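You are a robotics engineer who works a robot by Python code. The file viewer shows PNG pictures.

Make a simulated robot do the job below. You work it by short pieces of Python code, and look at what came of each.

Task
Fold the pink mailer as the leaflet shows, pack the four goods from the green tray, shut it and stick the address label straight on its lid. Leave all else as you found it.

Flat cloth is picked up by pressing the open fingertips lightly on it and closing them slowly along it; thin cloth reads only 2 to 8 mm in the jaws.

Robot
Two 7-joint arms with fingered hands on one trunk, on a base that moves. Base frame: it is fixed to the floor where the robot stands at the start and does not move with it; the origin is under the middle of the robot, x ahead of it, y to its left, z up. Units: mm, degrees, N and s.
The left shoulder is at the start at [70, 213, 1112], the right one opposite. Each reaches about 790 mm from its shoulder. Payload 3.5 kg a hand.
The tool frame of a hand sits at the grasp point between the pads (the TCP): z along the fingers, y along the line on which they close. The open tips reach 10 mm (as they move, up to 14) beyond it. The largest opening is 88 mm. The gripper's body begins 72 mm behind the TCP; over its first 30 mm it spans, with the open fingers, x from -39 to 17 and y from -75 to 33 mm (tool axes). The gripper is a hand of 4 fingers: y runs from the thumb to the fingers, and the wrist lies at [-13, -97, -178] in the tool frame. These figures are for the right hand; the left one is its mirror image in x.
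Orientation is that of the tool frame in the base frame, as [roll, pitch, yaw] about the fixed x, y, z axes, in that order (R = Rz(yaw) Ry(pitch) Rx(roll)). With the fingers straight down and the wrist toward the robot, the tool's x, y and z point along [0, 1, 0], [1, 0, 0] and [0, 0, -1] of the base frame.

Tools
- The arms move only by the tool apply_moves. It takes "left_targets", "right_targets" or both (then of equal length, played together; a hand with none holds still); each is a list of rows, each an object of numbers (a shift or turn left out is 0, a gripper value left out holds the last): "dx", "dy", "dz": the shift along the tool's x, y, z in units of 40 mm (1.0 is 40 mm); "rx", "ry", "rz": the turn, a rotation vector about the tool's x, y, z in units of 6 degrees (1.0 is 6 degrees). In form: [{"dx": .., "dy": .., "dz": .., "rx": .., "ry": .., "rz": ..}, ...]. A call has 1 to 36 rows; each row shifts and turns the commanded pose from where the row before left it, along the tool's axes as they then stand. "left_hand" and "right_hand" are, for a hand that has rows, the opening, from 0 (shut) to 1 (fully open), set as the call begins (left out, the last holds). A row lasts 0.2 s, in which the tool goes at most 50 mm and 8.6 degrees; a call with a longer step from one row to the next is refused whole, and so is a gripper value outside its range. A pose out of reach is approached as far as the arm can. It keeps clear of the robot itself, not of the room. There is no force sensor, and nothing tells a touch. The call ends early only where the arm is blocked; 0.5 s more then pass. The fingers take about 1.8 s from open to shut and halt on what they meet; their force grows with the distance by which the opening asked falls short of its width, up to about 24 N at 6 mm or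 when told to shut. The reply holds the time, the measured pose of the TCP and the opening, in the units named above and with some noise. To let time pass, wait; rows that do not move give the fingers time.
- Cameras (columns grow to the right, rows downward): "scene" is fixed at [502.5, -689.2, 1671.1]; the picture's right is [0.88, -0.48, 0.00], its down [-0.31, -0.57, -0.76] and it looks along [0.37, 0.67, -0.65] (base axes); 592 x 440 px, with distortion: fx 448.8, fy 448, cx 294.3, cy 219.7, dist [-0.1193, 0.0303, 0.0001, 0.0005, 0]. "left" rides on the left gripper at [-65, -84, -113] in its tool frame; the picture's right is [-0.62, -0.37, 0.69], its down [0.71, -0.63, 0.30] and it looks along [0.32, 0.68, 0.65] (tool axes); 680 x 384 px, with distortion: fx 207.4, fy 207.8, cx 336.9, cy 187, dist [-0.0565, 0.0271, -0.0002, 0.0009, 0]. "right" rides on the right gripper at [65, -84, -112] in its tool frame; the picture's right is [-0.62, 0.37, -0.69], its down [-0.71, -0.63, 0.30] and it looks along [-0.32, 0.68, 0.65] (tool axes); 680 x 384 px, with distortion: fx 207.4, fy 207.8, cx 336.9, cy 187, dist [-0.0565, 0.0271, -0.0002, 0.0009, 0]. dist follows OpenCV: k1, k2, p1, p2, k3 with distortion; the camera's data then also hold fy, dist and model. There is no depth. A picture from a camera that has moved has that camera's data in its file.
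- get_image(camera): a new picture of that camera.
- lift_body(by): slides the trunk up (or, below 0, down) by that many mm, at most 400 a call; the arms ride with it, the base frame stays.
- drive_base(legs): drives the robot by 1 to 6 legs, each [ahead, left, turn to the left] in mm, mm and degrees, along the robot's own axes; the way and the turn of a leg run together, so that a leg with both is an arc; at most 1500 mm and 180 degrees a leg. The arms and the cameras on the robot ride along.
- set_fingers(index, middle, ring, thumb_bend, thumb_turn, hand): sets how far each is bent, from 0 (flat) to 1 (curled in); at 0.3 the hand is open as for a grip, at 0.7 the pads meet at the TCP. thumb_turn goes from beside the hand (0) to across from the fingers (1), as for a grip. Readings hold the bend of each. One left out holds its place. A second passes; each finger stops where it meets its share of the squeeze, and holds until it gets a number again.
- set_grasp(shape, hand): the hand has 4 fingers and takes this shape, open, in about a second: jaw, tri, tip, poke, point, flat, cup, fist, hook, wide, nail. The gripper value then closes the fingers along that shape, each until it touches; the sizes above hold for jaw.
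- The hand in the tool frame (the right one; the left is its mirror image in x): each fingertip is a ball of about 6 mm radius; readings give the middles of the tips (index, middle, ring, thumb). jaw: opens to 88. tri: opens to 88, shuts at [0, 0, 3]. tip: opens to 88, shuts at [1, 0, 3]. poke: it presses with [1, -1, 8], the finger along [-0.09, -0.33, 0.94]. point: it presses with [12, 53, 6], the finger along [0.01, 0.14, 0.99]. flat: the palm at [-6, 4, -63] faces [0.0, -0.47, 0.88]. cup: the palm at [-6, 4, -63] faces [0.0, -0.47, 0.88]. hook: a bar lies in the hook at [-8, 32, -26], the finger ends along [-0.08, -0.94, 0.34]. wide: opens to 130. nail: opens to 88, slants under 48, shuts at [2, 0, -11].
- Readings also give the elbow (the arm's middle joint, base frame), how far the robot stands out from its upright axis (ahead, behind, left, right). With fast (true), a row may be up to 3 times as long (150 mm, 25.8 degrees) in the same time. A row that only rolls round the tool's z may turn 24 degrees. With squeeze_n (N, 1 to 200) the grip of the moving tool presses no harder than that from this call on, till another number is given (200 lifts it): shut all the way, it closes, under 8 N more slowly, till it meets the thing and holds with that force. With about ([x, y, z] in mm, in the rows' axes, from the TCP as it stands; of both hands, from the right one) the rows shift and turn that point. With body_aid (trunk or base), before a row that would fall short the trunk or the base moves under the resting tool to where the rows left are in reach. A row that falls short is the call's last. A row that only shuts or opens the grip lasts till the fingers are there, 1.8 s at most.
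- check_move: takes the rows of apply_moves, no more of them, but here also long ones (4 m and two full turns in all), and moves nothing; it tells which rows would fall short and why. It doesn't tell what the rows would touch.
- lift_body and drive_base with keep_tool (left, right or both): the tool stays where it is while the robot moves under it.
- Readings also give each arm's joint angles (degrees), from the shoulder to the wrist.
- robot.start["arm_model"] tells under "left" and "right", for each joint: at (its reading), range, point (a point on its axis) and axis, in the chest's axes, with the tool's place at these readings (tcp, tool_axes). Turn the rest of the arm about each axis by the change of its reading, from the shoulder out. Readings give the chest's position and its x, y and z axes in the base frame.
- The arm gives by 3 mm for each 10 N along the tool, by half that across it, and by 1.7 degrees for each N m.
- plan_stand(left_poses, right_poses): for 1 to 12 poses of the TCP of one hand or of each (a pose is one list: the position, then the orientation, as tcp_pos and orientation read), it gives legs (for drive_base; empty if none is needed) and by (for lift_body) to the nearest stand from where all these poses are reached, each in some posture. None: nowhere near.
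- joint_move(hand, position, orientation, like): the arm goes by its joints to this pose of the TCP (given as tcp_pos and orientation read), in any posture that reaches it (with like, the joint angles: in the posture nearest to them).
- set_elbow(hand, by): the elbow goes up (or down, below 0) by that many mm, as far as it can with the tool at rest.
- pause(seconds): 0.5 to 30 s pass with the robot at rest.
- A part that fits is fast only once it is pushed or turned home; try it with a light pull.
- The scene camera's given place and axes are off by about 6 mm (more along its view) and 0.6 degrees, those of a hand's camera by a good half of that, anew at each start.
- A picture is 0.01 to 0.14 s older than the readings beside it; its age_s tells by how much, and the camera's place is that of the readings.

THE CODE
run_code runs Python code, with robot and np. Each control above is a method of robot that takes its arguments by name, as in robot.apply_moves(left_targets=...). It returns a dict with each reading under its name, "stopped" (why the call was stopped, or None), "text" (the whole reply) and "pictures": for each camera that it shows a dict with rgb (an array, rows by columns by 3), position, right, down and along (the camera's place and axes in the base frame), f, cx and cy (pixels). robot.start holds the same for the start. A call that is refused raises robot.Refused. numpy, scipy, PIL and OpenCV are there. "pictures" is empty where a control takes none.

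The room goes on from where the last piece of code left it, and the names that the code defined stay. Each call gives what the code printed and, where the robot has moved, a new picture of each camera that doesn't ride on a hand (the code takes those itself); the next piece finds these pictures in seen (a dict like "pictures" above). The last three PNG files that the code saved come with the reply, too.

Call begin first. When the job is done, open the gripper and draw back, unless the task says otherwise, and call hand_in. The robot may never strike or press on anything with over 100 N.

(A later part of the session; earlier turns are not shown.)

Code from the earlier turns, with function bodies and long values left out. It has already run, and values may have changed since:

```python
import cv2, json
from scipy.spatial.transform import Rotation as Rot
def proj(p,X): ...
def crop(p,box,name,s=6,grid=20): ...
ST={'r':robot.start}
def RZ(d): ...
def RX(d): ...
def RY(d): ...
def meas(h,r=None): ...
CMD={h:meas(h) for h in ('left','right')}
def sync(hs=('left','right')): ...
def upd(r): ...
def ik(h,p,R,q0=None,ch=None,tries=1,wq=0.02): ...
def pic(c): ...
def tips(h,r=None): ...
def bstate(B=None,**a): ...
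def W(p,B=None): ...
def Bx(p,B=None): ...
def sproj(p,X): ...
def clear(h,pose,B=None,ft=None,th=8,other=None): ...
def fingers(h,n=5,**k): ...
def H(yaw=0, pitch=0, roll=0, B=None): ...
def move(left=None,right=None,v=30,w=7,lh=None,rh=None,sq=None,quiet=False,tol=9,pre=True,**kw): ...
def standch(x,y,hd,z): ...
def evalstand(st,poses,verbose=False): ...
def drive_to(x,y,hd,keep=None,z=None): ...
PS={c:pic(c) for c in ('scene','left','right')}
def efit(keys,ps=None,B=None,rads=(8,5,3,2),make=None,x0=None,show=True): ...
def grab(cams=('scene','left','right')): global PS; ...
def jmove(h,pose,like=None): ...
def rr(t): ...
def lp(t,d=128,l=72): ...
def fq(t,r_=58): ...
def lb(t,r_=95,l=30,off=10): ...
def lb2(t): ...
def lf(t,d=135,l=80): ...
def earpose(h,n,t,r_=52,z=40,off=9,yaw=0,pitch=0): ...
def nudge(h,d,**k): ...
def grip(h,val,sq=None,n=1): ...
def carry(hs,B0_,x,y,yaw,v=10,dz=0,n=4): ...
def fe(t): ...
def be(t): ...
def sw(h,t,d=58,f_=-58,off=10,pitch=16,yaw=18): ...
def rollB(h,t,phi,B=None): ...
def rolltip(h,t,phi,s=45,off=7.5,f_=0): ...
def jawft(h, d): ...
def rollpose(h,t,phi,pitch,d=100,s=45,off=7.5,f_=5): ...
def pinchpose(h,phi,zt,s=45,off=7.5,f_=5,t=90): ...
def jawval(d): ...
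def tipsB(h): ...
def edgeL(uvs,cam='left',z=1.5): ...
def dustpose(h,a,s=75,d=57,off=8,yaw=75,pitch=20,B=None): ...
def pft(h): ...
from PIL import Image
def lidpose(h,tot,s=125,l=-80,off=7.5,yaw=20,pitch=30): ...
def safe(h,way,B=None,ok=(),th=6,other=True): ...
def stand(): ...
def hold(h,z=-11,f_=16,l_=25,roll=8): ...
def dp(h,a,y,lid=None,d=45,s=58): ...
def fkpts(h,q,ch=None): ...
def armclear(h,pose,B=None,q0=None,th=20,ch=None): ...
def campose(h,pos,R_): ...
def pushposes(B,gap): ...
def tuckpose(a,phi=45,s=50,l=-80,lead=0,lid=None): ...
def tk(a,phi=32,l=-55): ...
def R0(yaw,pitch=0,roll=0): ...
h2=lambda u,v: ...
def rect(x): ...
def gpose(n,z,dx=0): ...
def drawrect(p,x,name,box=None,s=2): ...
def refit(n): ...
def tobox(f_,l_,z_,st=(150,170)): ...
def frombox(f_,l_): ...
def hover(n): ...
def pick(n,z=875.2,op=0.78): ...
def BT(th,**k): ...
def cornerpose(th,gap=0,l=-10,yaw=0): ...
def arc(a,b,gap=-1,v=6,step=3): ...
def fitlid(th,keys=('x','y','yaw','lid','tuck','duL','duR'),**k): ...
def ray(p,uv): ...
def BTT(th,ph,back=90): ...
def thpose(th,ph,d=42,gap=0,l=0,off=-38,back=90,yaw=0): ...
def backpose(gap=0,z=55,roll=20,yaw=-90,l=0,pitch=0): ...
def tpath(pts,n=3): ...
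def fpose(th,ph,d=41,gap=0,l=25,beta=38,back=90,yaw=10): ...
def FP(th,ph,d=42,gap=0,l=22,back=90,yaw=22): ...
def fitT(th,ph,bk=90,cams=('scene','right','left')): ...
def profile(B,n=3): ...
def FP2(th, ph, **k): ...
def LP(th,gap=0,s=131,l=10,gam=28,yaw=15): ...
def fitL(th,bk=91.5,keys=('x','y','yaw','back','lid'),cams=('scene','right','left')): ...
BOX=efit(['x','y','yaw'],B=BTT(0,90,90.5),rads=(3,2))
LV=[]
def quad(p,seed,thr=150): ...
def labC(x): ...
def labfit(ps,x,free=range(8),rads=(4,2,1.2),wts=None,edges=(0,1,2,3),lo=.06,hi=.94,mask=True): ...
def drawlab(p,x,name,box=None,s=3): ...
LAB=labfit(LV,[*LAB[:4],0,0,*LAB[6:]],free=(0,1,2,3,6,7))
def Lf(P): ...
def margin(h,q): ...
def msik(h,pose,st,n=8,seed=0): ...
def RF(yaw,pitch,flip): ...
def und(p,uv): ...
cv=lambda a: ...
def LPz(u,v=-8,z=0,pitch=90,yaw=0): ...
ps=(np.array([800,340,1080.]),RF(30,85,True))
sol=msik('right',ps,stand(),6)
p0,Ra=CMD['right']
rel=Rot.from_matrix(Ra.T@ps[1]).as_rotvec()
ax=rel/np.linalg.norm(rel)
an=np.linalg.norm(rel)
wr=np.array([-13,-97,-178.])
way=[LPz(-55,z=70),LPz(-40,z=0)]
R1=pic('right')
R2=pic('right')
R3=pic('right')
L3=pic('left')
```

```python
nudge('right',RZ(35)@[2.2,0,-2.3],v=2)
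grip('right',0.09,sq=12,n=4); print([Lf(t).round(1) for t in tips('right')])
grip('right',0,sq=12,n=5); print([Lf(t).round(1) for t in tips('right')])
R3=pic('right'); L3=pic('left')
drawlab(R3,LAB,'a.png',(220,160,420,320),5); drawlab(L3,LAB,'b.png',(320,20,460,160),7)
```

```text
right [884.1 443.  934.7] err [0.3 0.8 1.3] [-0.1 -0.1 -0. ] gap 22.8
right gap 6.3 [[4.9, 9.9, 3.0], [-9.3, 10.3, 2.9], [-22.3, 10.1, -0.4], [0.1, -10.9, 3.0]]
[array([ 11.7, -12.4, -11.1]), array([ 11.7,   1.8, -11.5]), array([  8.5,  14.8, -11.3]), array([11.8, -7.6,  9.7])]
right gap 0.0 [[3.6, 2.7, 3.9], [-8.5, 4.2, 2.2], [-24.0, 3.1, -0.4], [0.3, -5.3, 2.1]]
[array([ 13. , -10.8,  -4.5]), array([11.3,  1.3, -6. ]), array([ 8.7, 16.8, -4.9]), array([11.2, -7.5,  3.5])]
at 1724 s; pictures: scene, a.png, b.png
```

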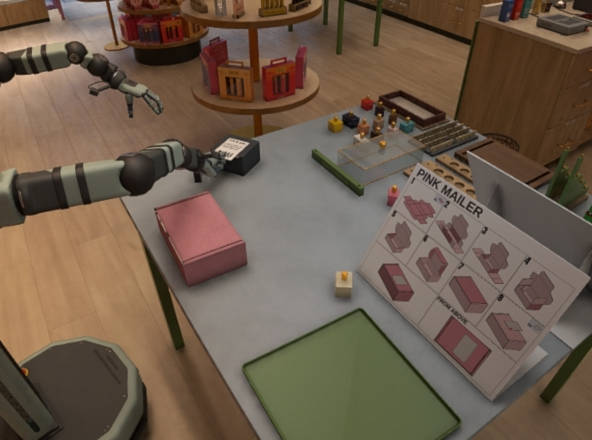

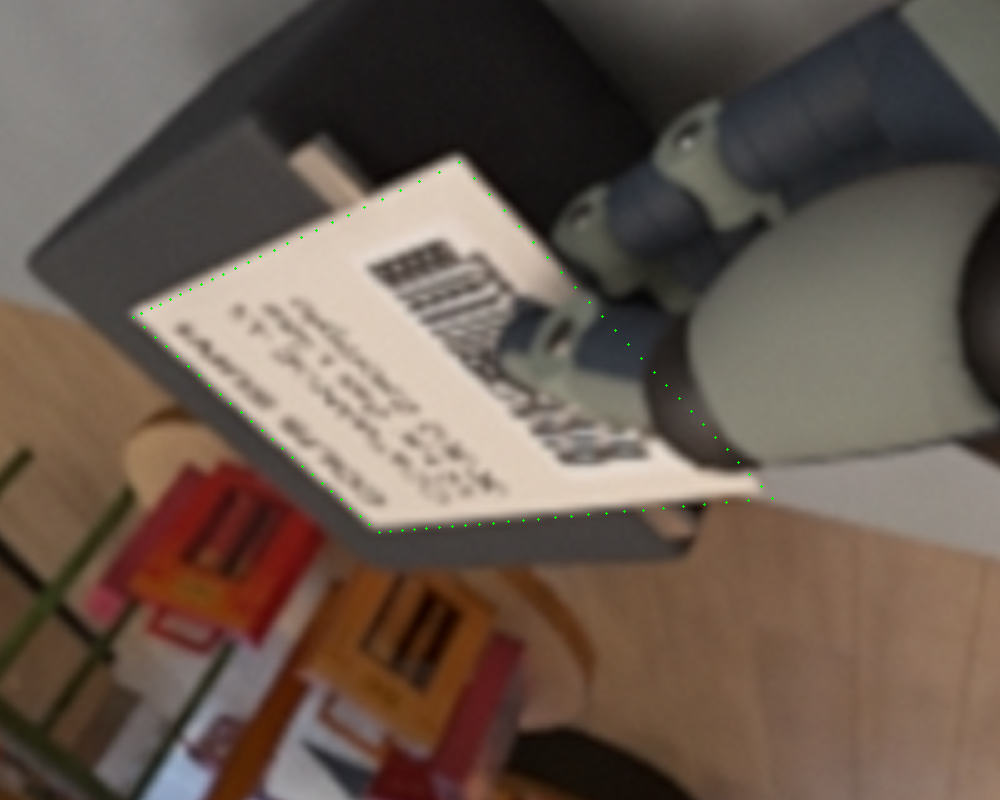

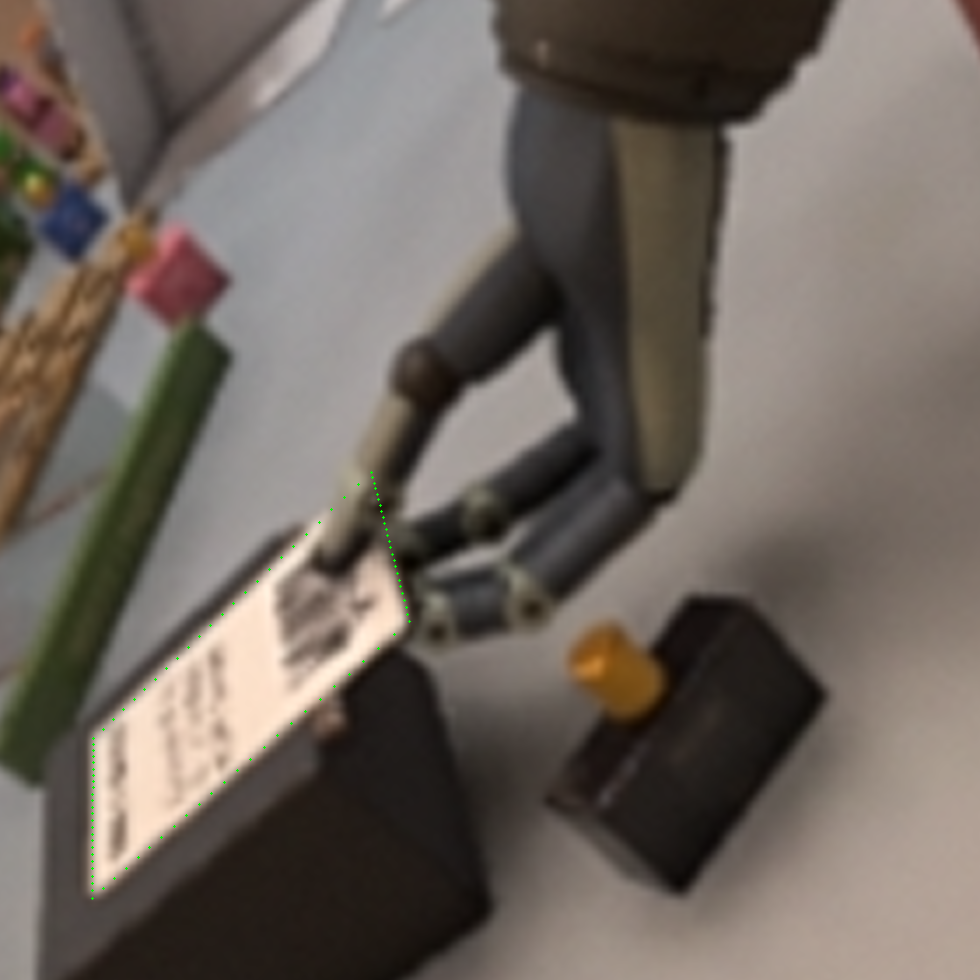

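```python
nudge('right',RZ(35)@[-14,0,3],v=2); upd(robot.pause(seconds=0.5)); print(ST['r']['right_fingertips'])
R3=pic('right'); L3=pic('left')
drawlab(R3,LAB,'a.png',(220,160,420,320),5); drawlab(L3,LAB,'b.png',(320,20,460,160),7)
```

```text
right [873.  434.1 937.3] err [ 0.6 -0.1  0.9] [ 0.  -0.  -0.1] gap 0.0
[[3.9, 3.8, 3.4], [-8.4, 4.6, 2.8], [-23.0, 2.0, -0.4], [0.6, -4.5, 2.2]]
at 1726 s; pictures: scene, a.png, b.png
```

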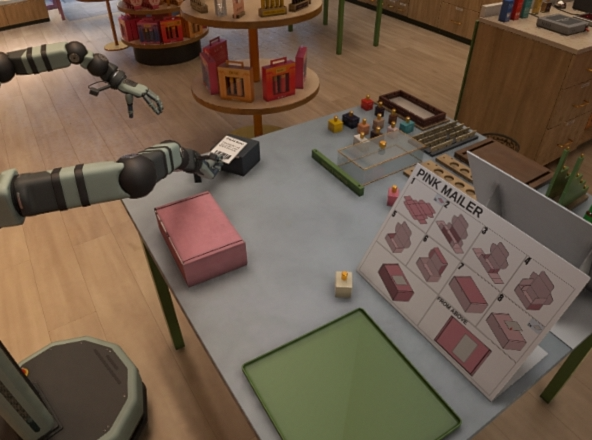

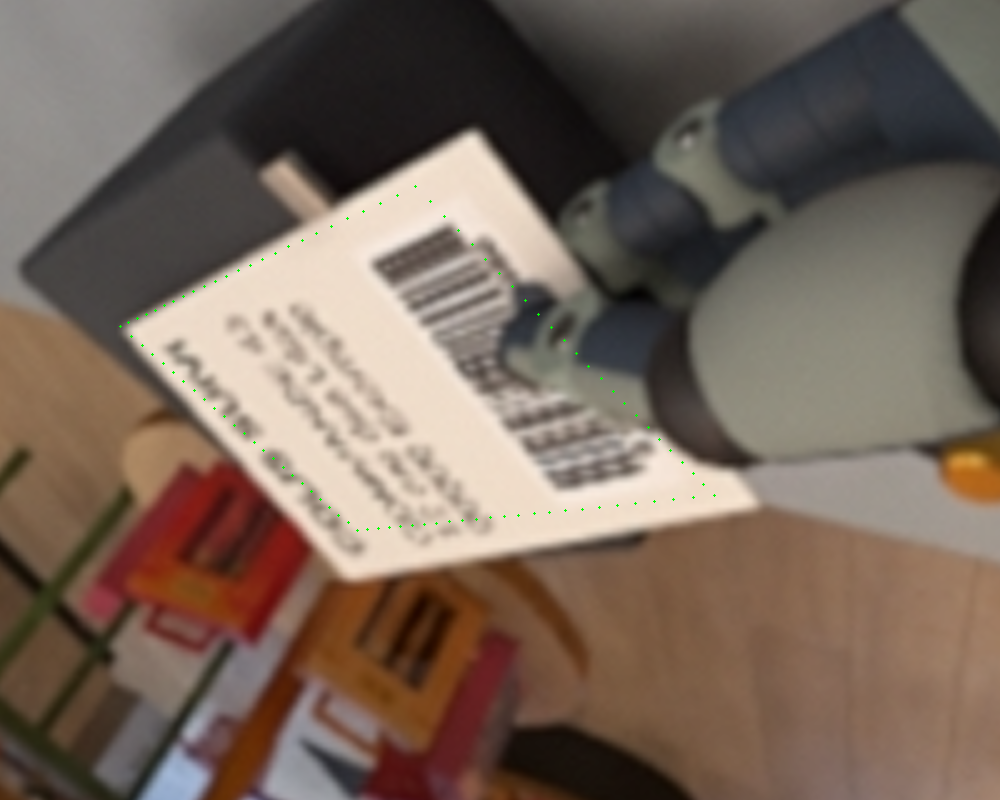

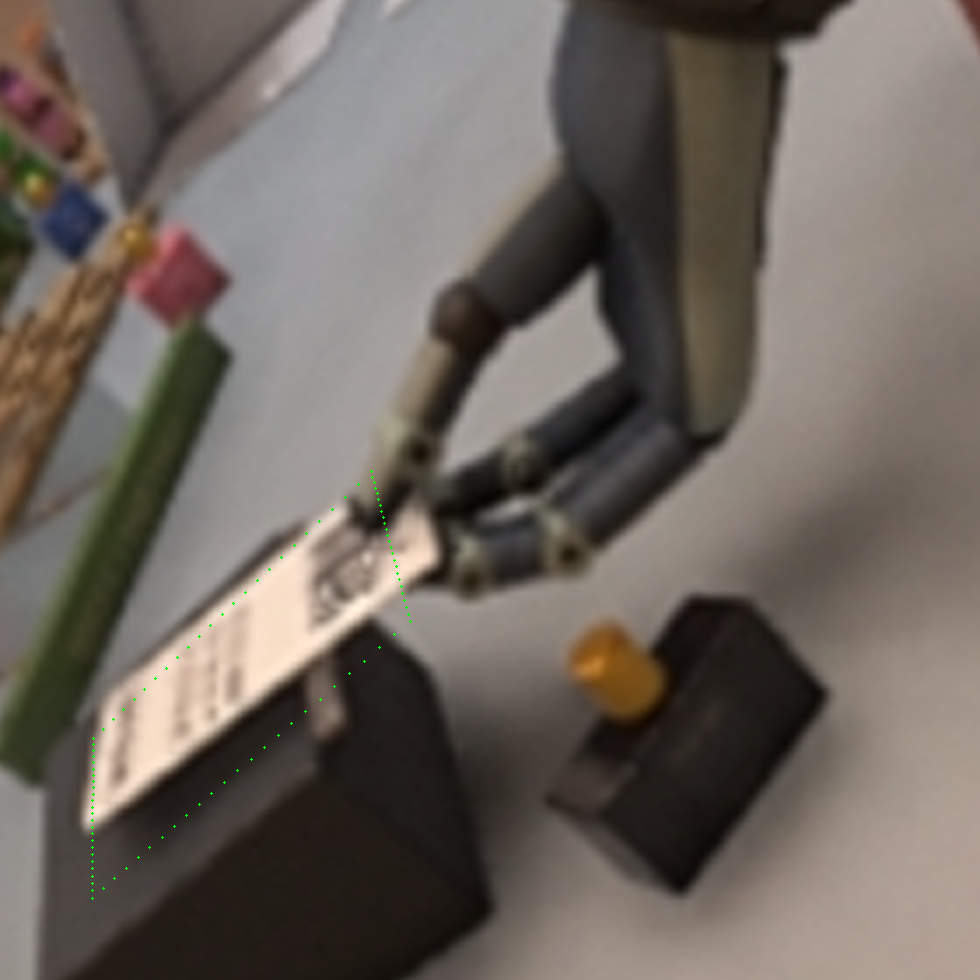

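```python
nudge('right',RZ(35)@[-25,0,45],v=8); upd(robot.pause(seconds=0.6)); print(ST['r']['right_fingertips'])
R3=pic('right'); L3=pic('left'); S3=pic('scene')
P_,R_=meas('right'); x=[*(P_+RZ(35)@[-8,8,1]),35,5,8,76.5,114.5]
x=labfit([R3,L3,S3],x,free=range(6),rads=(8,5,3,2,1.2))
def lab2tool(x,pose=None):
    P_,R_=pose or meas('right'); Rl=RZ(x[3])@RY(-x[4])@RX(x[5]); return R_.T@(np.array(x[:3])-P_),R_.T@Rl
def tool2lab(T,pose=None):
    P_,R_=pose or meas('right'); Rl=R_@T[1]; e=Rot.from_matrix(Rl).as_euler('ZYX',degrees=True); return np.array([*(P_+R_@T[0]),e[0],-e[1],e[2],76.5,114.5])
LT=lab2tool(x); print(LT)
drawlab(R3,x,'a.png',(220,160,420,320),5); drawlab(L3,x,'b.png',(280,0,460,160),6); drawlab(S3,x,'c.png',(170,110,280,200),9)
```

```text
right [853.2 420.4 981.9] err [1.3 0.5 0.5] [ 0.1 -0.1 -0. ] gap 0.0
[[3.9, 3.8, 3.4], [-8.5, 4.3, 1.5], [-23.0, 2.0, -0.4], [0.6, -4.5, 2.2]]
[842.8 421.  981.   35.8   5.3   6.8  76.5 114.5] n [66, 94, 93] med 0.23
(array([-6.5,  0.5, -8.3]), array([[-0. , -1. ,  0.1],
       [-0.1, -0.1, -1. ],
       [ 1. , -0. , -0.1]]))
at 1728 s; pictures: scene, a.png, b.png, c.png
```

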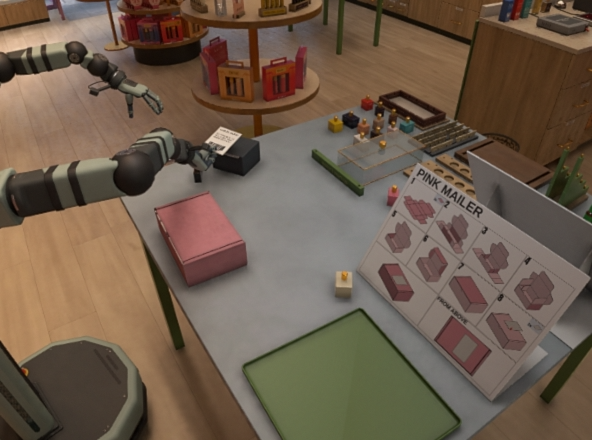

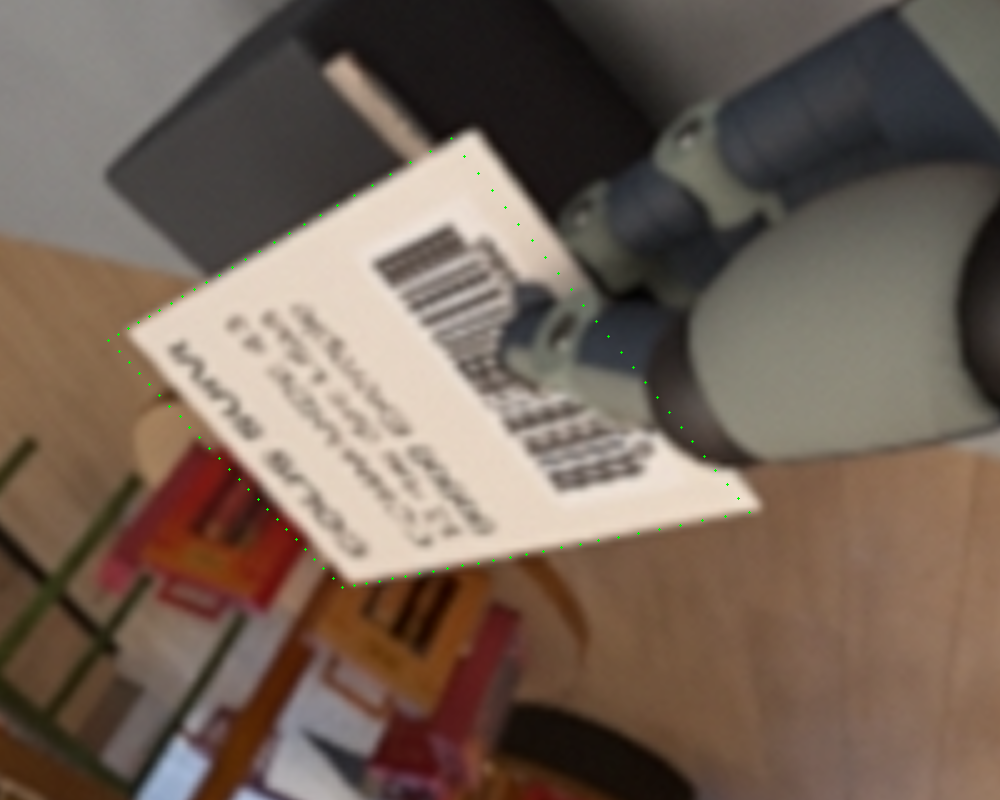

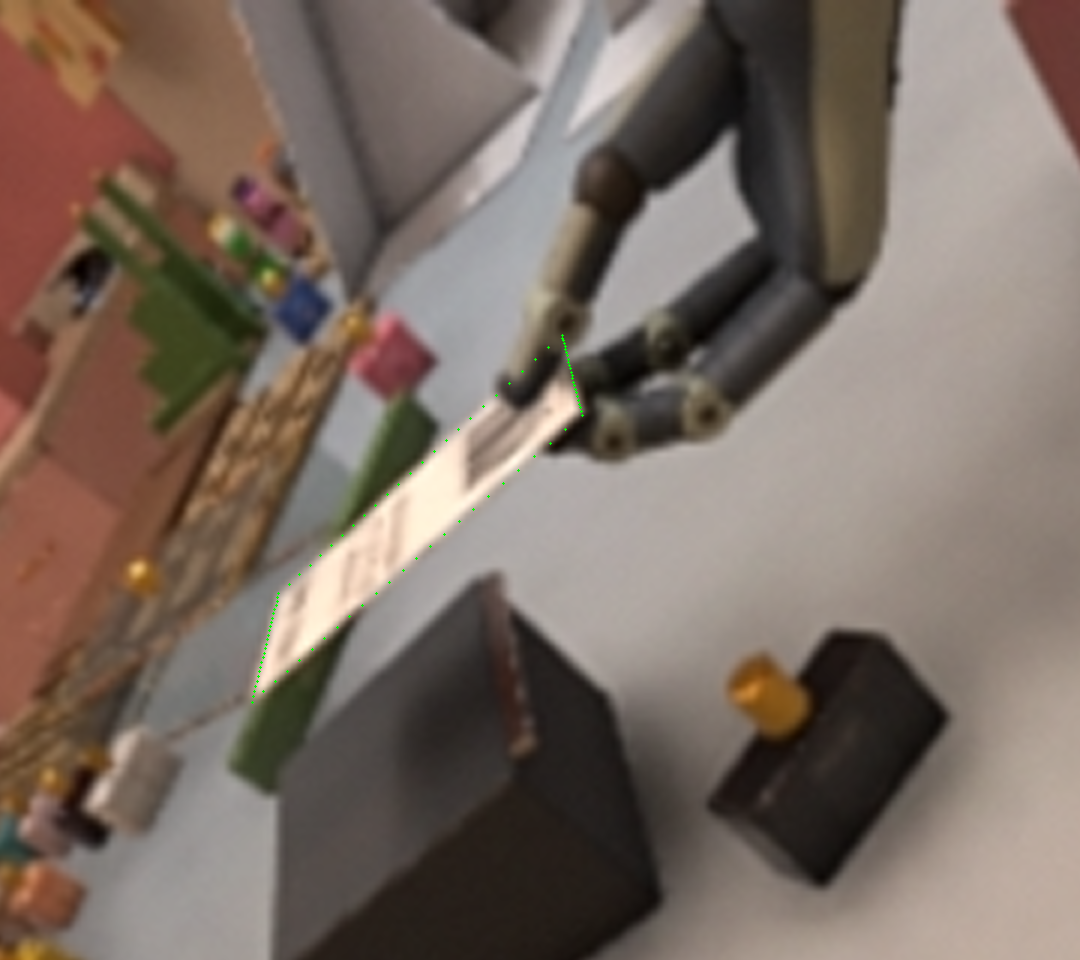

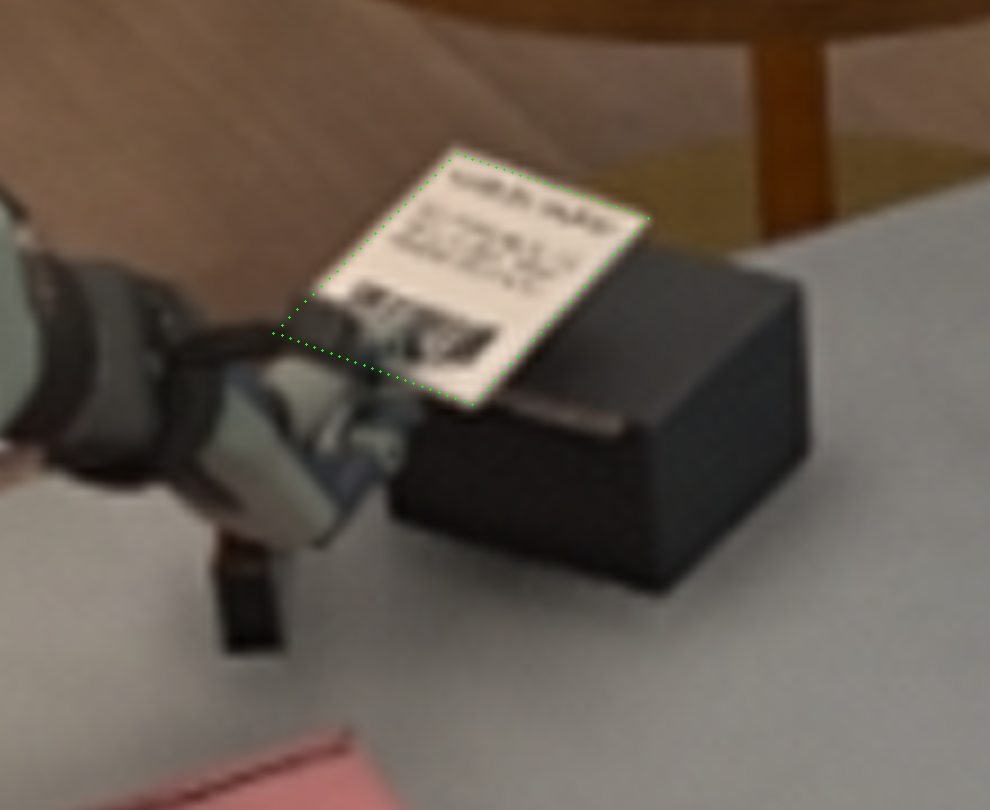

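```python
ZL=78.8
def labpose(gap=0,tilt=12,ff=56.2,l=-21,yaw=0,T=None,B=None):
    T=T or LT; B=B or BOX; Rl=RZ(B['yaw']+yaw)@RY(tilt); far=W([ff,l,ZL+gap],B); near=far-Rl@[114.5,0,0]
    R_=Rl@T[1].T; return (near-R_@T[0],R_)
def pinpose(gap=0,f_=51,l=-21,yaw=-90,roll=0):
    return (W([f_+2,l,ZL+1+8.5+gap]),H(yaw,0,roll))
BC=BTT(0,90,90.5)
for tl in (10,12,14): print(tl,Bx(labpose(tilt=tl)[0]).round(1),clear('right',labpose(tilt=tl),BC,th=12,other=(pinpose(),None)))
res=[]
for hd in (10,-5,-20,-35):
  for x in (70,110,150):
    for y in (120,200,280):
        st=(x,y,hd,1150); ch=standch(*st)
        q,e=ik('left',*pinpose(),np.array([105,30,55,55,40,-50,-100.]),ch,wq=.005); w=margin('left',q) if e<1 else -e
        if w<10: continue
        q2,e=ik('right',*labpose(),np.array([100,45,75,110,45,25,125.]),ch,wq=.005); w2=margin('right',q2) if e<1 else -e
        res.append((round(min(w,w2)),round(w),round(w2),st,q.round().tolist(),q2.round().tolist()))
for r in sorted(res,reverse=True)[:8]: print(r)
```

```text
10 [-48.4 -27.6  97.8] {'front': ('ring1', -1.9), 'lid': ('ring', -2.5), 'tuck': ('ring', -2.2)}
12 [-47.6 -27.6 101.4] {'front': ('ring1', 2.5), 'lid': ('ring', 1.5), 'tuck': ('ring', 2.0)}
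14 [-46.8 -27.6 105. ] {'front': ('ring1', 7.0), 'lid': ('ring', 5.8), 'tuck': ('ring1', 6.3)}
(13, 23, 13, (110, 280, -20, 1150), [103.0, 14.0, 55.0, 43.0, 33.0, -49.0, -101.0], [103.0, 0.0, 78.0, 90.0, 71.0, 22.0, 156.0])
(9, 46, 9, (150, 280, -35, 1150), [113.0, 49.0, 57.0, 83.0, 38.0, -27.0, -98.0], [103.0, -14.0, 81.0, 85.0, 69.0, 21.0, 151.0])
(8, 37, 8, (110, 200, -20, 1150), [107.0, 28.0, 55.0, 57.0, 35.0, -46.0, -107.0], [103.0, -15.0, 80.0, 78.0, 74.0, 21.0, 160.0])
(5, 43, 5, (150, 280, -20, 1150), [106.0, 22.0, 61.0, 63.0, 35.0, -37.0, -99.0], [106.0, 2.0, 77.0, 102.0, 74.0, 23.0, 167.0])
(5, 13, 5, (70, 200, -20, 1150), [101.0, 17.0, 46.0, 33.0, 27.0, -62.0, -104.0], [101.0, -18.0, 79.0, 64.0, 70.0, 19.0, 149.0])
(4, 46, 4, (110, 280, -35, 1150), [111.0, 44.0, 56.0, 69.0, 38.0, -35.0, -102.0], [101.0, -19.0, 81.0, 71.0, 65.0, 19.0, 141.0])
(1, 48, 1, (150, 200, -20, 1150), [110.0, 35.0, 58.0, 74.0, 36.0, -36.0, -103.0], [105.0, -13.0, 80.0, 90.0, 78.0, 22.0, 171.0])
(-4, 31, -4, (70, 280, -35, 1150), [107.0, 36.0, 52.0, 51.0, 36.0, -46.0, -106.0], [85.0, -22.0, 103.0, 52.0, 68.0, 37.0, 113.0])
at 1728 s; pictures: none, as the robot has not moved
```

```python
res=[]
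for hd in (-8,-20,-32):
  for x in (90,130):
    for y in (260,330,400):
      for z in (1080,1160,1240):
        st=(x,y,hd,z); ch=standch(*st)
        q,e=ik('left',*pinpose(),np.array([105,30,55,55,40,-50,-100.]),ch,wq=.005); w=margin('left',q) if e<1 else -e
        if w<10: continue
        best=(-99,None)
        for q0 in ([100,45,75,110,45,25,125.],[80,20,100,90,40,45,100.]):
            q2,e=ik('right',*labpose(),np.array(q0),ch,wq=.005); w2=margin('right',q2) if e<1 else -e
            if w2>best[0]: best=(w2,q2)
        res.append((round(min(w,best[0])),round(w),round(best[0]),st,q.round().tolist(),best[1].round().tolist()))
for r in sorted(res,reverse=True)[:8]: print(r)
```

```text
(24, 28, 24, (130, 400, -32, 1160), [102.0, 18.0, 59.0, 48.0, 35.0, -38.0, -95.0], [101.0, 6.0, 77.0, 89.0, 60.0, 20.0, 136.0])
(23, 23, 29, (130, 400, -32, 1240), [92.0, 16.0, 59.0, 43.0, 29.0, -35.0, -97.0], [90.0, 6.0, 73.0, 85.0, 52.0, 28.0, 129.0])
(19, 45, 19, (130, 330, -32, 1160), [106.0, 32.0, 59.0, 65.0, 36.0, -33.0, -97.0], [101.0, -4.0, 79.0, 86.0, 65.0, 22.0, 144.0])
(19, 25, 19, (130, 400, -32, 1080), [111.0, 16.0, 57.0, 45.0, 40.0, -46.0, -93.0], [111.0, 6.0, 81.0, 88.0, 65.0, 11.0, 138.0])
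(18, 41, 18, (130, 330, -32, 1240), [96.0, 31.0, 59.0, 61.0, 29.0, -29.0, -100.0], [89.0, -5.0, 75.0, 82.0, 57.0, 31.0, 137.0])
(16, 21, 16, (90, 330, -32, 1240), [92.0, 23.0, 56.0, 41.0, 28.0, -42.0, -102.0], [72.0, -7.0, 100.0, 65.0, 60.0, 45.0, 107.0])
(15, 42, 15, (130, 330, -32, 1080), [115.0, 31.0, 59.0, 63.0, 42.0, -40.0, -96.0], [112.0, -4.0, 83.0, 86.0, 69.0, 12.0, 146.0])
(15, 21, 15, (130, 330, -20, 1160), [101.0, 8.0, 56.0, 41.0, 32.0, -46.0, -97.0], [103.0, 10.0, 76.0, 100.0, 69.0, 25.0, 155.0])
at 1728 s; pictures: none, as the robot has not moved
```

```python
p,R_=CMD['right']; move(right=(p+RZ(35)@[-40,10,70],R_),left=(CMD['left'][0]+[0,20,50],CMD['left'][1]),v=14)
drive_to(130,395,-32,z=1200)
print(meas('left')[0],meas('right')[0],Bx(meas('left')[0]).round(),Bx(meas('right')[0]).round())
Lv=(W([60,150,160]),H(-75,10)); print(safe('left',[Lv],BC)); move(left=Lv,v=18)
ps=labpose(gap=30); way=[(ps[0]+[0,0,40],ps[1]),ps]; print(safe('right',way,BC)); move(right=way,v=12,w=4)
upd(robot.pause(seconds=0.5)); grab(); x=labfit(list(PS.values()),tool2lab(LT),free=range(6),rads=(6,4,2,1.2)); print(tool2lab(LT).round(1),ST['r']['right_joint angles'])
drawlab(PS['right'],x,'a.png',s=2); drawlab(PS['left'],x,'b.png',s=2); drawlab(PS['scene'],x,'c.png',(110,130,280,300),6)
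```

```text
left [ 717.3  703.1 1070. ] err [-1.8  0.3  1.1] [0. 0. 0.] gap 86.9
right [ 812.2  406.7 1052.4] err [-1.2  1.6  1. ] [-0.1 -0.1 -0. ] gap 0.0
 [133.3, 395.3, -32.2] [137.8, 392.5, 1198.7] [('left', array([  50. , -490.6,   28. ])), ('right', array([-202.8, -462.4,   26.7]))]
[ 769.1  212.2 1096.9] [ 610.6  -57.3 1078.1] [ 65.  38. 235.] [ -94. -231.  217.]
{}
left [ 764.8  325.7 1023.2] err [0.7 1.7 1.7] [-0.1  0.1 -0.2] gap 86.9
{}
right [654.7 147.2 994.4] err [-1.9  0.9  1.5] [-0.1 -0.1  0.5] gap 0.0
[647.2 153.3 996.1   0.1 -15.2   1.2  76.5 114.5] n [106, 103, 104] med 0.23
[646.3 154.  995.5   0.5 -11.9  -0.1  76.5 114.5] [102.2, 6.0, 74.3, 91.5, 57.7, 20.8, 138.5]
at 1741 s; pictures: scene, a.png, b.png, c.png
```

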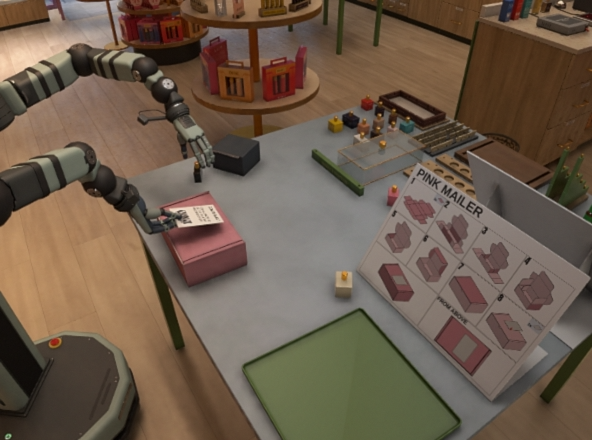

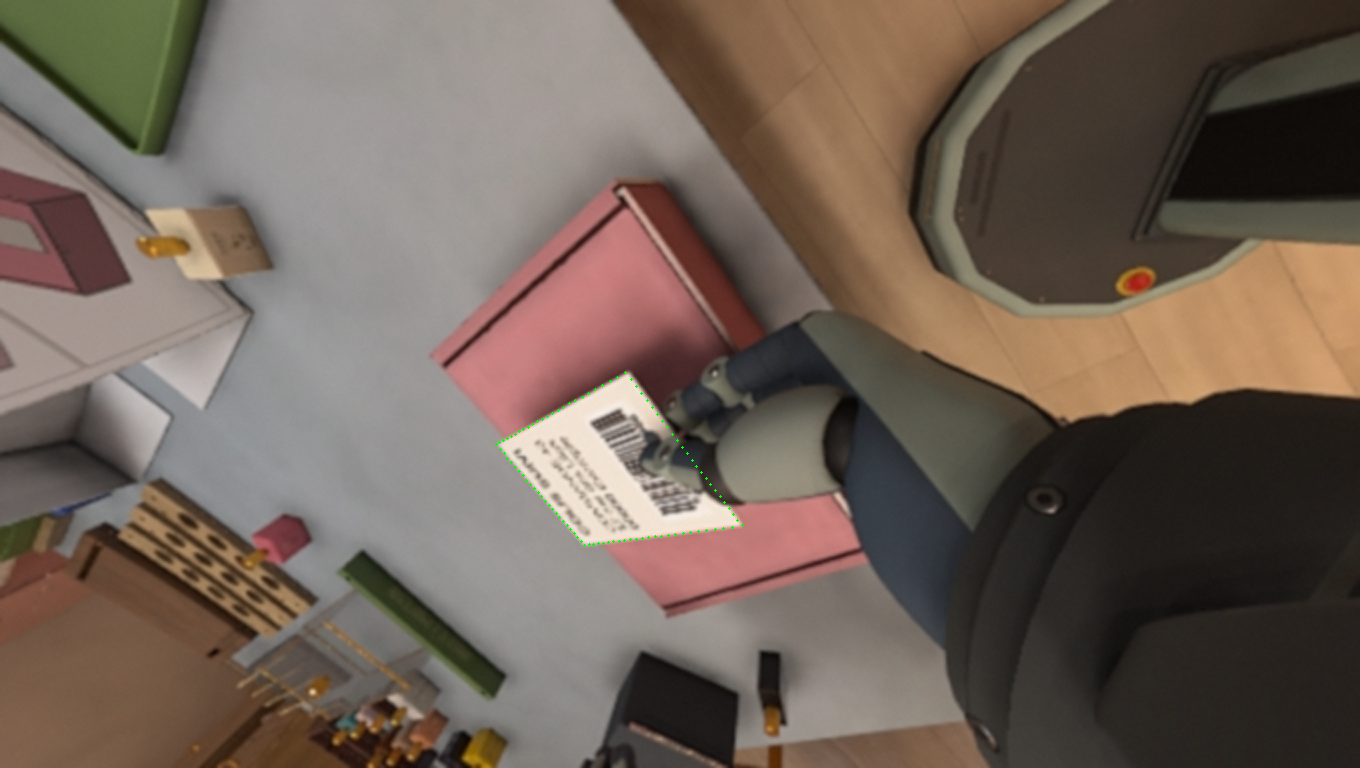

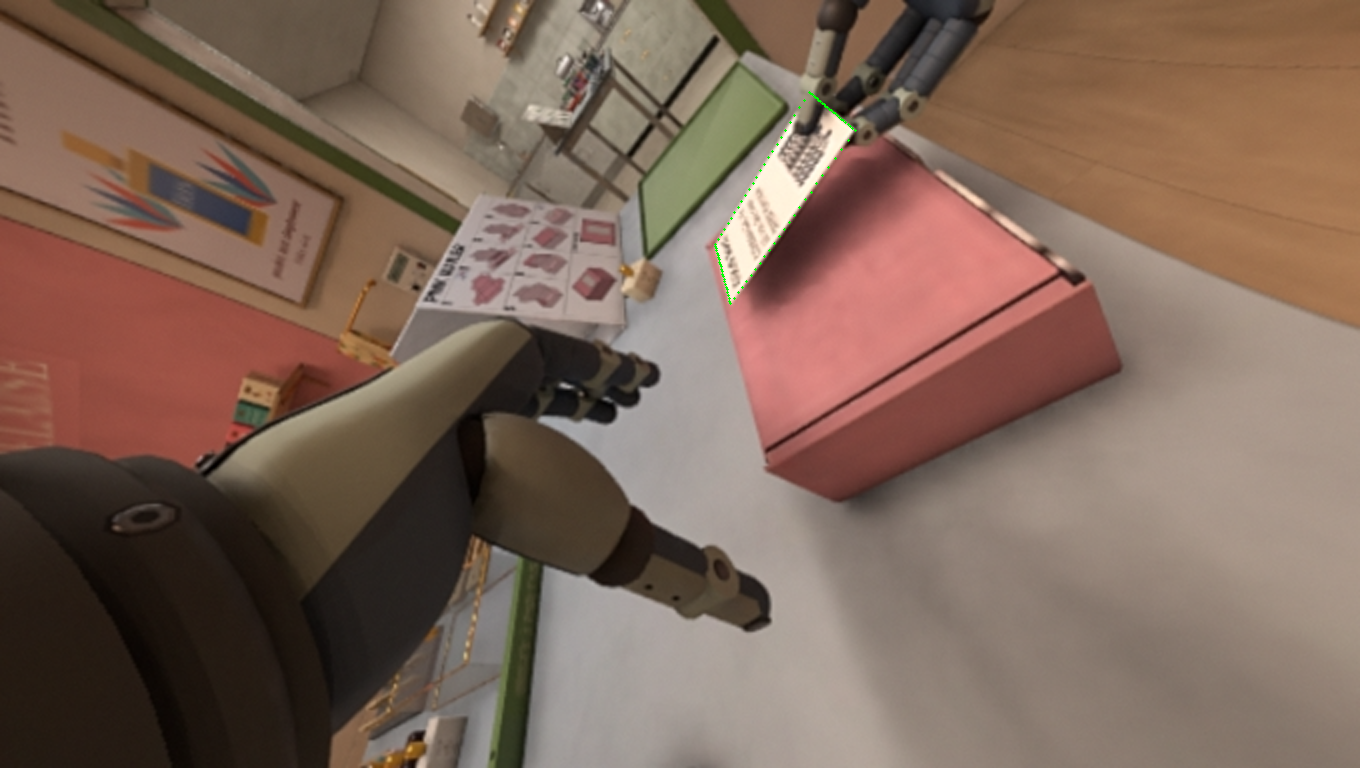

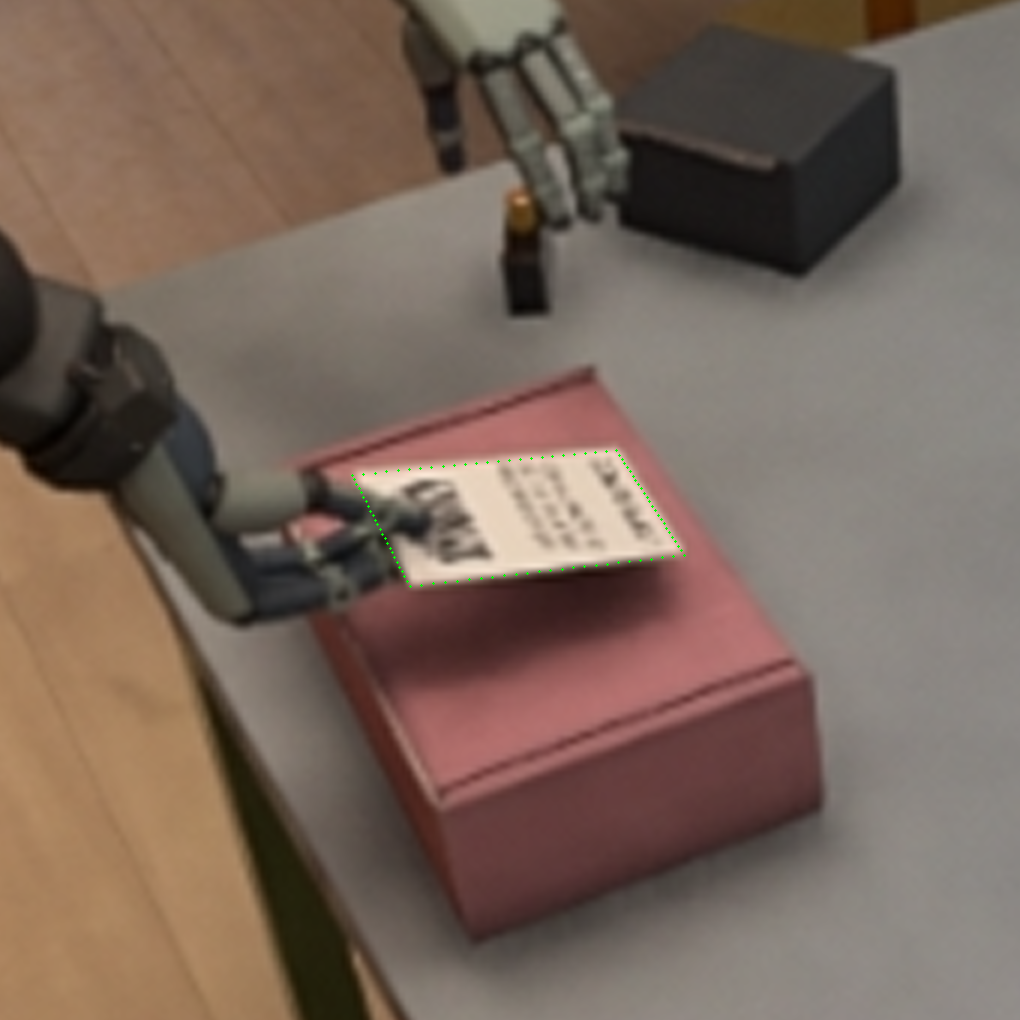

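```python
LT=lab2tool(x)
for cams in (('scene',),('left',),('right',),('scene','left','right')):
    Bq=efit(['x','y','yaw'],ps=[PS[c] for c in cams],B=bstate(BC,tuck=90),rads=(4,2,1.5))
def lines(p,z,B,name,ext=135,s=4):
    fs=np.arange(100,-100,-1/s); ls=np.arange(ext,-ext,-1/s); F,L=np.meshgrid(fs,ls,indexing='ij')
    X=np.stack([F,L,np.full_like(F,z)],-1).reshape(-1,3)@RZ(B['yaw']).T+B['O']; uv,ok=sproj(p,X)
    im=cv2.remap(p['rgb'],uv[:,0].reshape(F.shape).astype('f'),uv[:,1].reshape(F.shape).astype('f'),cv2.INTER_CUBIC); im0=im.copy()
    for f_ in (-77,0,77): 
        for k in range(0,len(ls),12): cv2.circle(im,(k,int((100-f_)*s)),1,(0,255,0),-1)
    for l_ in (-119,-109,0,109,119):
        for k in range(0,len(fs),12): cv2.circle(im,(int((ext-l_)*s),k),1,(0,255,0),-1)
    if name: Image.fromarray(im).save(name)
    return im0,fs,ls
def gaps(p,z,B):
    im,fs,ls=lines(p,z,B,None); g=im.astype('f').sum(2); out=[]
    for sg in (1,-1):
        pts=[]
        for f0 in range(-60,66,6):
            r=g[(abs(fs-f0)<=3)].mean(0); m=abs(ls-sg*109)<7; rr=r[m]; k=rr.argmin()
            if 2<k<len(rr)-3 and min(rr[:k].max(),rr[k:].max())-rr[k]>12:
                w=np.clip(rr[k]+.5*(min(rr[:k].max(),rr[k:].max())-rr[k])-rr,0,None); pts.append((f0,(ls[m]*w).sum()/w.sum()))
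        if len(pts)>5: pts=np.array(pts); c=np.polyfit(pts[:,0],pts[:,1],1); out.append((round(c[1],1),round(np.degrees(c[0]),2),len(pts)))
    return out
BOX=bstate(Bq)
for c,n in zip(('right','left','scene'),'abc'):
    lines(PS[c],79,BOX,n+'.png'); print(c,[gaps(PS[c],z,BOX) for z in (77,79,81)])
```

```text
x=704.1(0.7) y=172.5(1.0) yaw=0.1(0.4) n 329 med 0.41
x=703.4(0.4) y=173.6(0.3) yaw=0.4(0.3) n 248 med 0.26
x=702.4(0.7) y=171.8(0.3) yaw=0.2(0.3) n 214 med 0.45
x=703.2(0.3) y=172.7(0.3) yaw=0.3(0.2) n 781 med 0.52
right [[(np.float64(108.0), np.float64(0.24), 21), (np.float64(-110.2), np.float64(-0.12), 21)], [(np.float64(106.0), np.float64(0.26), 21), (np.float64(-109.9), np.float64(-0.13), 21)], [(np.float64(103.9), np.float64(0.24), 21), (np.float64(-109.6), np.float64(-0.13), 21)]]
left [[(np.float64(109.4), np.float64(0.2), 21)], [(np.float64(110.8), np.float64(0.2), 21), (np.float64(-110.3), np.float64(-3.06), 8)], [(np.float64(112.2), np.float64(0.2), 21), (np.float64(-109.2), np.float64(0.42), 7)]]
scene [[(np.float64(111.1), np.float64(1.08), 21), (np.float64(-109.2), np.float64(0.36), 21)], [(np.float64(108.5), np.float64(1.06), 21), (np.float64(-111.3), np.float64(0.34), 21)], [(np.float64(105.9), np.float64(0.68), 20), (np.float64(-113.4), np.float64(0.33), 21)]]
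at 1741 s; pictures: a.png, b.png, c.png
```

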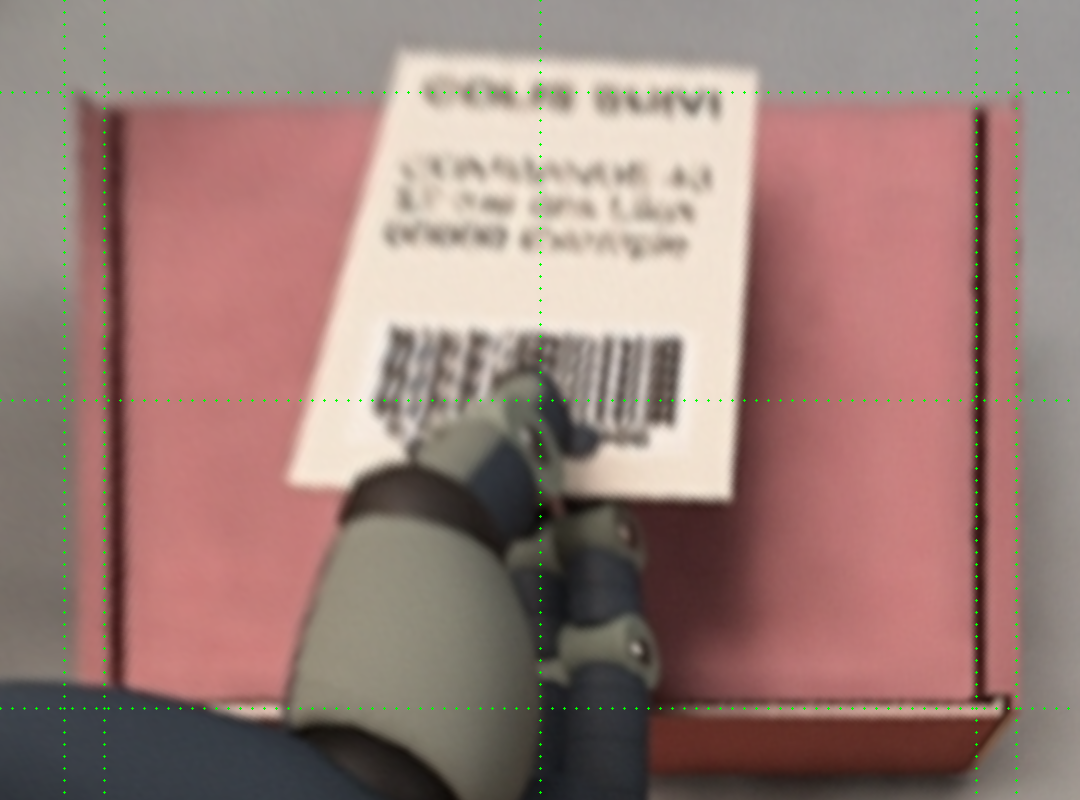

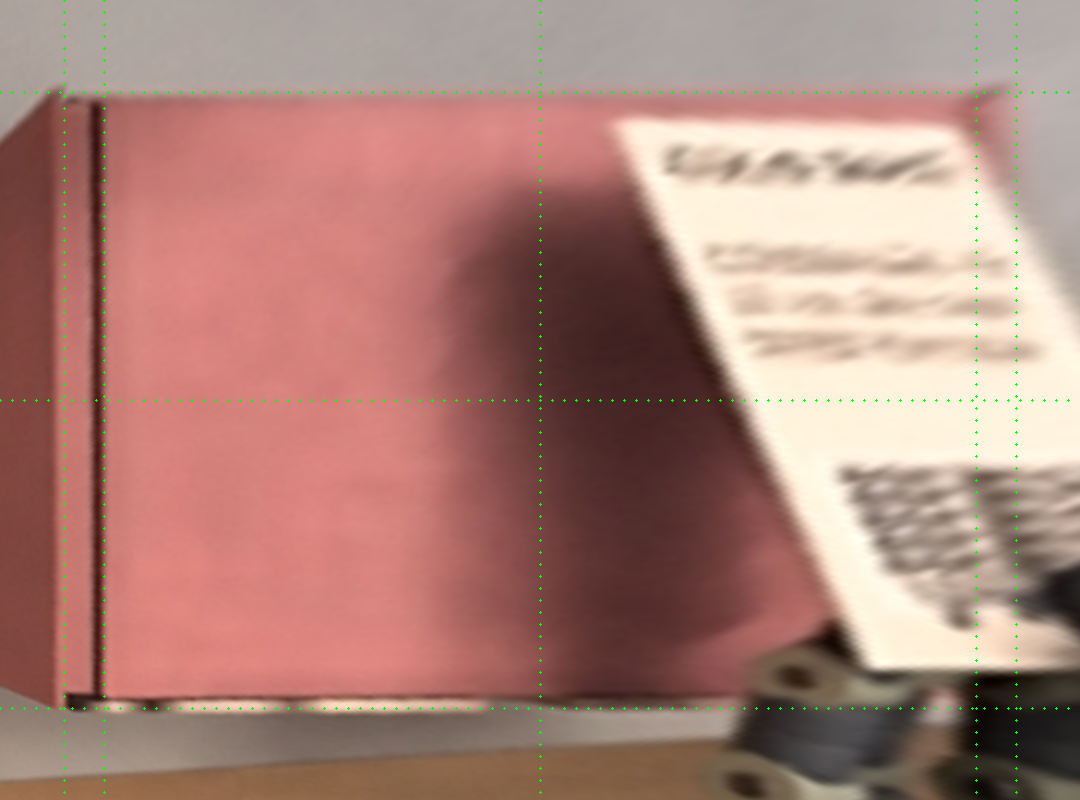

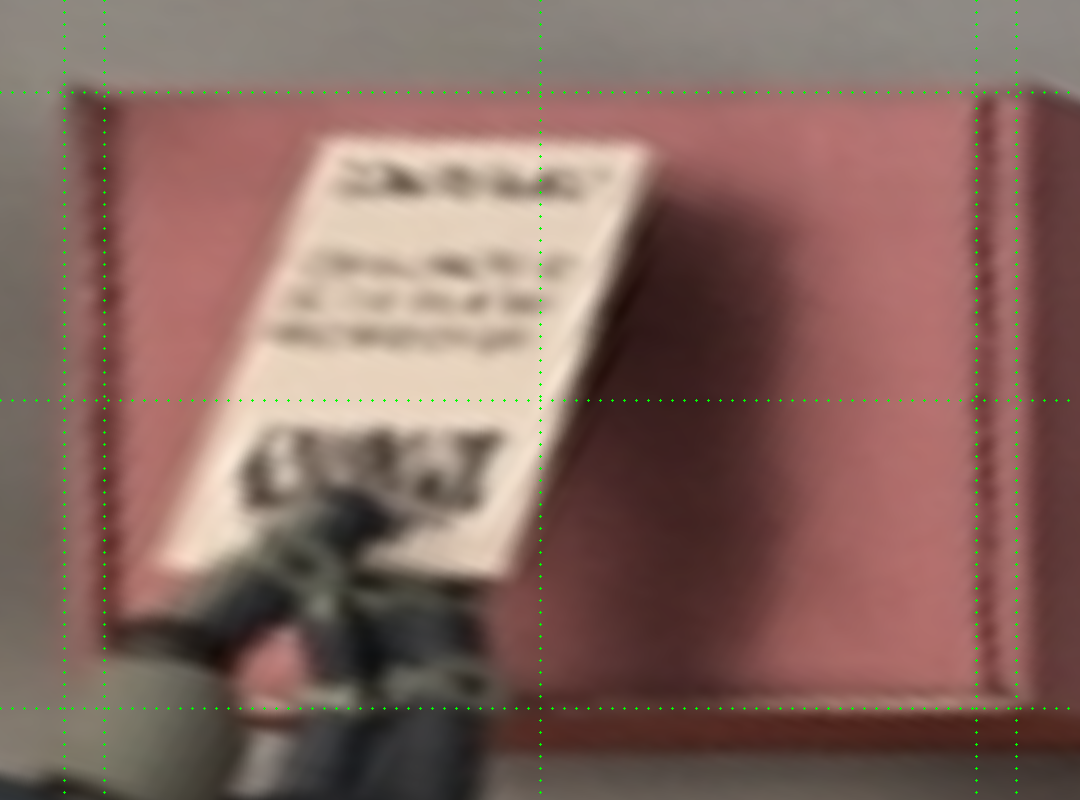

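```python
BOX['yaw']=0.5; ZL=77.3; BC=bstate(BOX); BC['O']=BOX['O']+[0,0,-1.5]
ps=labpose(gap=6,tilt=13); print(clear('right',labpose(gap=0,tilt=13),BC,th=14))
sync(['right']); move(right=ps,v=5,w=2)
grip('left',0.45,sq=200,n=5); fingers('left',middle=0.12,ring=0.12)
Lv=(W([70,90,135]),H(-85,5)); print(safe('left',[Lv],BC)); move(left=Lv,v=12)
def labstate(rads=(5,3,2,1.2),x0=None):
    upd(robot.pause(seconds=0.5)); grab(); x=labfit(list(PS.values()),tool2lab(LT) if x0 is None else x0,free=range(6),rads=rads)
    print('corners',Bx(labC(x)).round(1).tolist(),'yaw',round(x[3]-BOX['yaw'],2)); return x
x=labstate()
drawlab(PS['right'],x,'a.png',(150,60,500,340),3); drawlab(PS['left'],x,'b.png',s=2); drawlab(PS['scene'],x,'c.png',(110,130,280,300),6)
```

```text
{'front': ('ring1', 5.5), 'lid': ('ring', 4.1), 'tuck': ('ring', 4.7)}
right [656.9 145.6 968.9] err [ 1.5  0.3 -0.2] [-0.   0.1 -0.4] gap 0.0
left gap 37.8 [[-5.4, 24.7, 4.0], [10.6, 25.6, 3.4], [22.9, 27.3, -0.1], [-0.2, -25.3, 2.5]]
left [0.52, 0.12, 0.12, 0.6, 0.99] [[-5.4, 24.7, 4.0], [9.1, 75.4, -5.5], [24.4, 70.9, -10.9], [-0.2, -25.3, 2.5]]
{}
left [772.  264.4 996.8] err [-0.4  1.1  0.3] [-0.2 -0.1  0.1] gap 36.3
[648.3 152.2 971.5  -0.2 -14.2  -2.   76.5 114.5] n [106, 106, 103] med 0.11
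corners [[-55.2, -58.2, 111.3], [-54.9, 18.3, 108.7], [56.1, 16.9, 80.6], [55.8, -59.5, 83.2]] yaw -0.69
at 1749 s; pictures: scene, a.png, b.png, c.png
```

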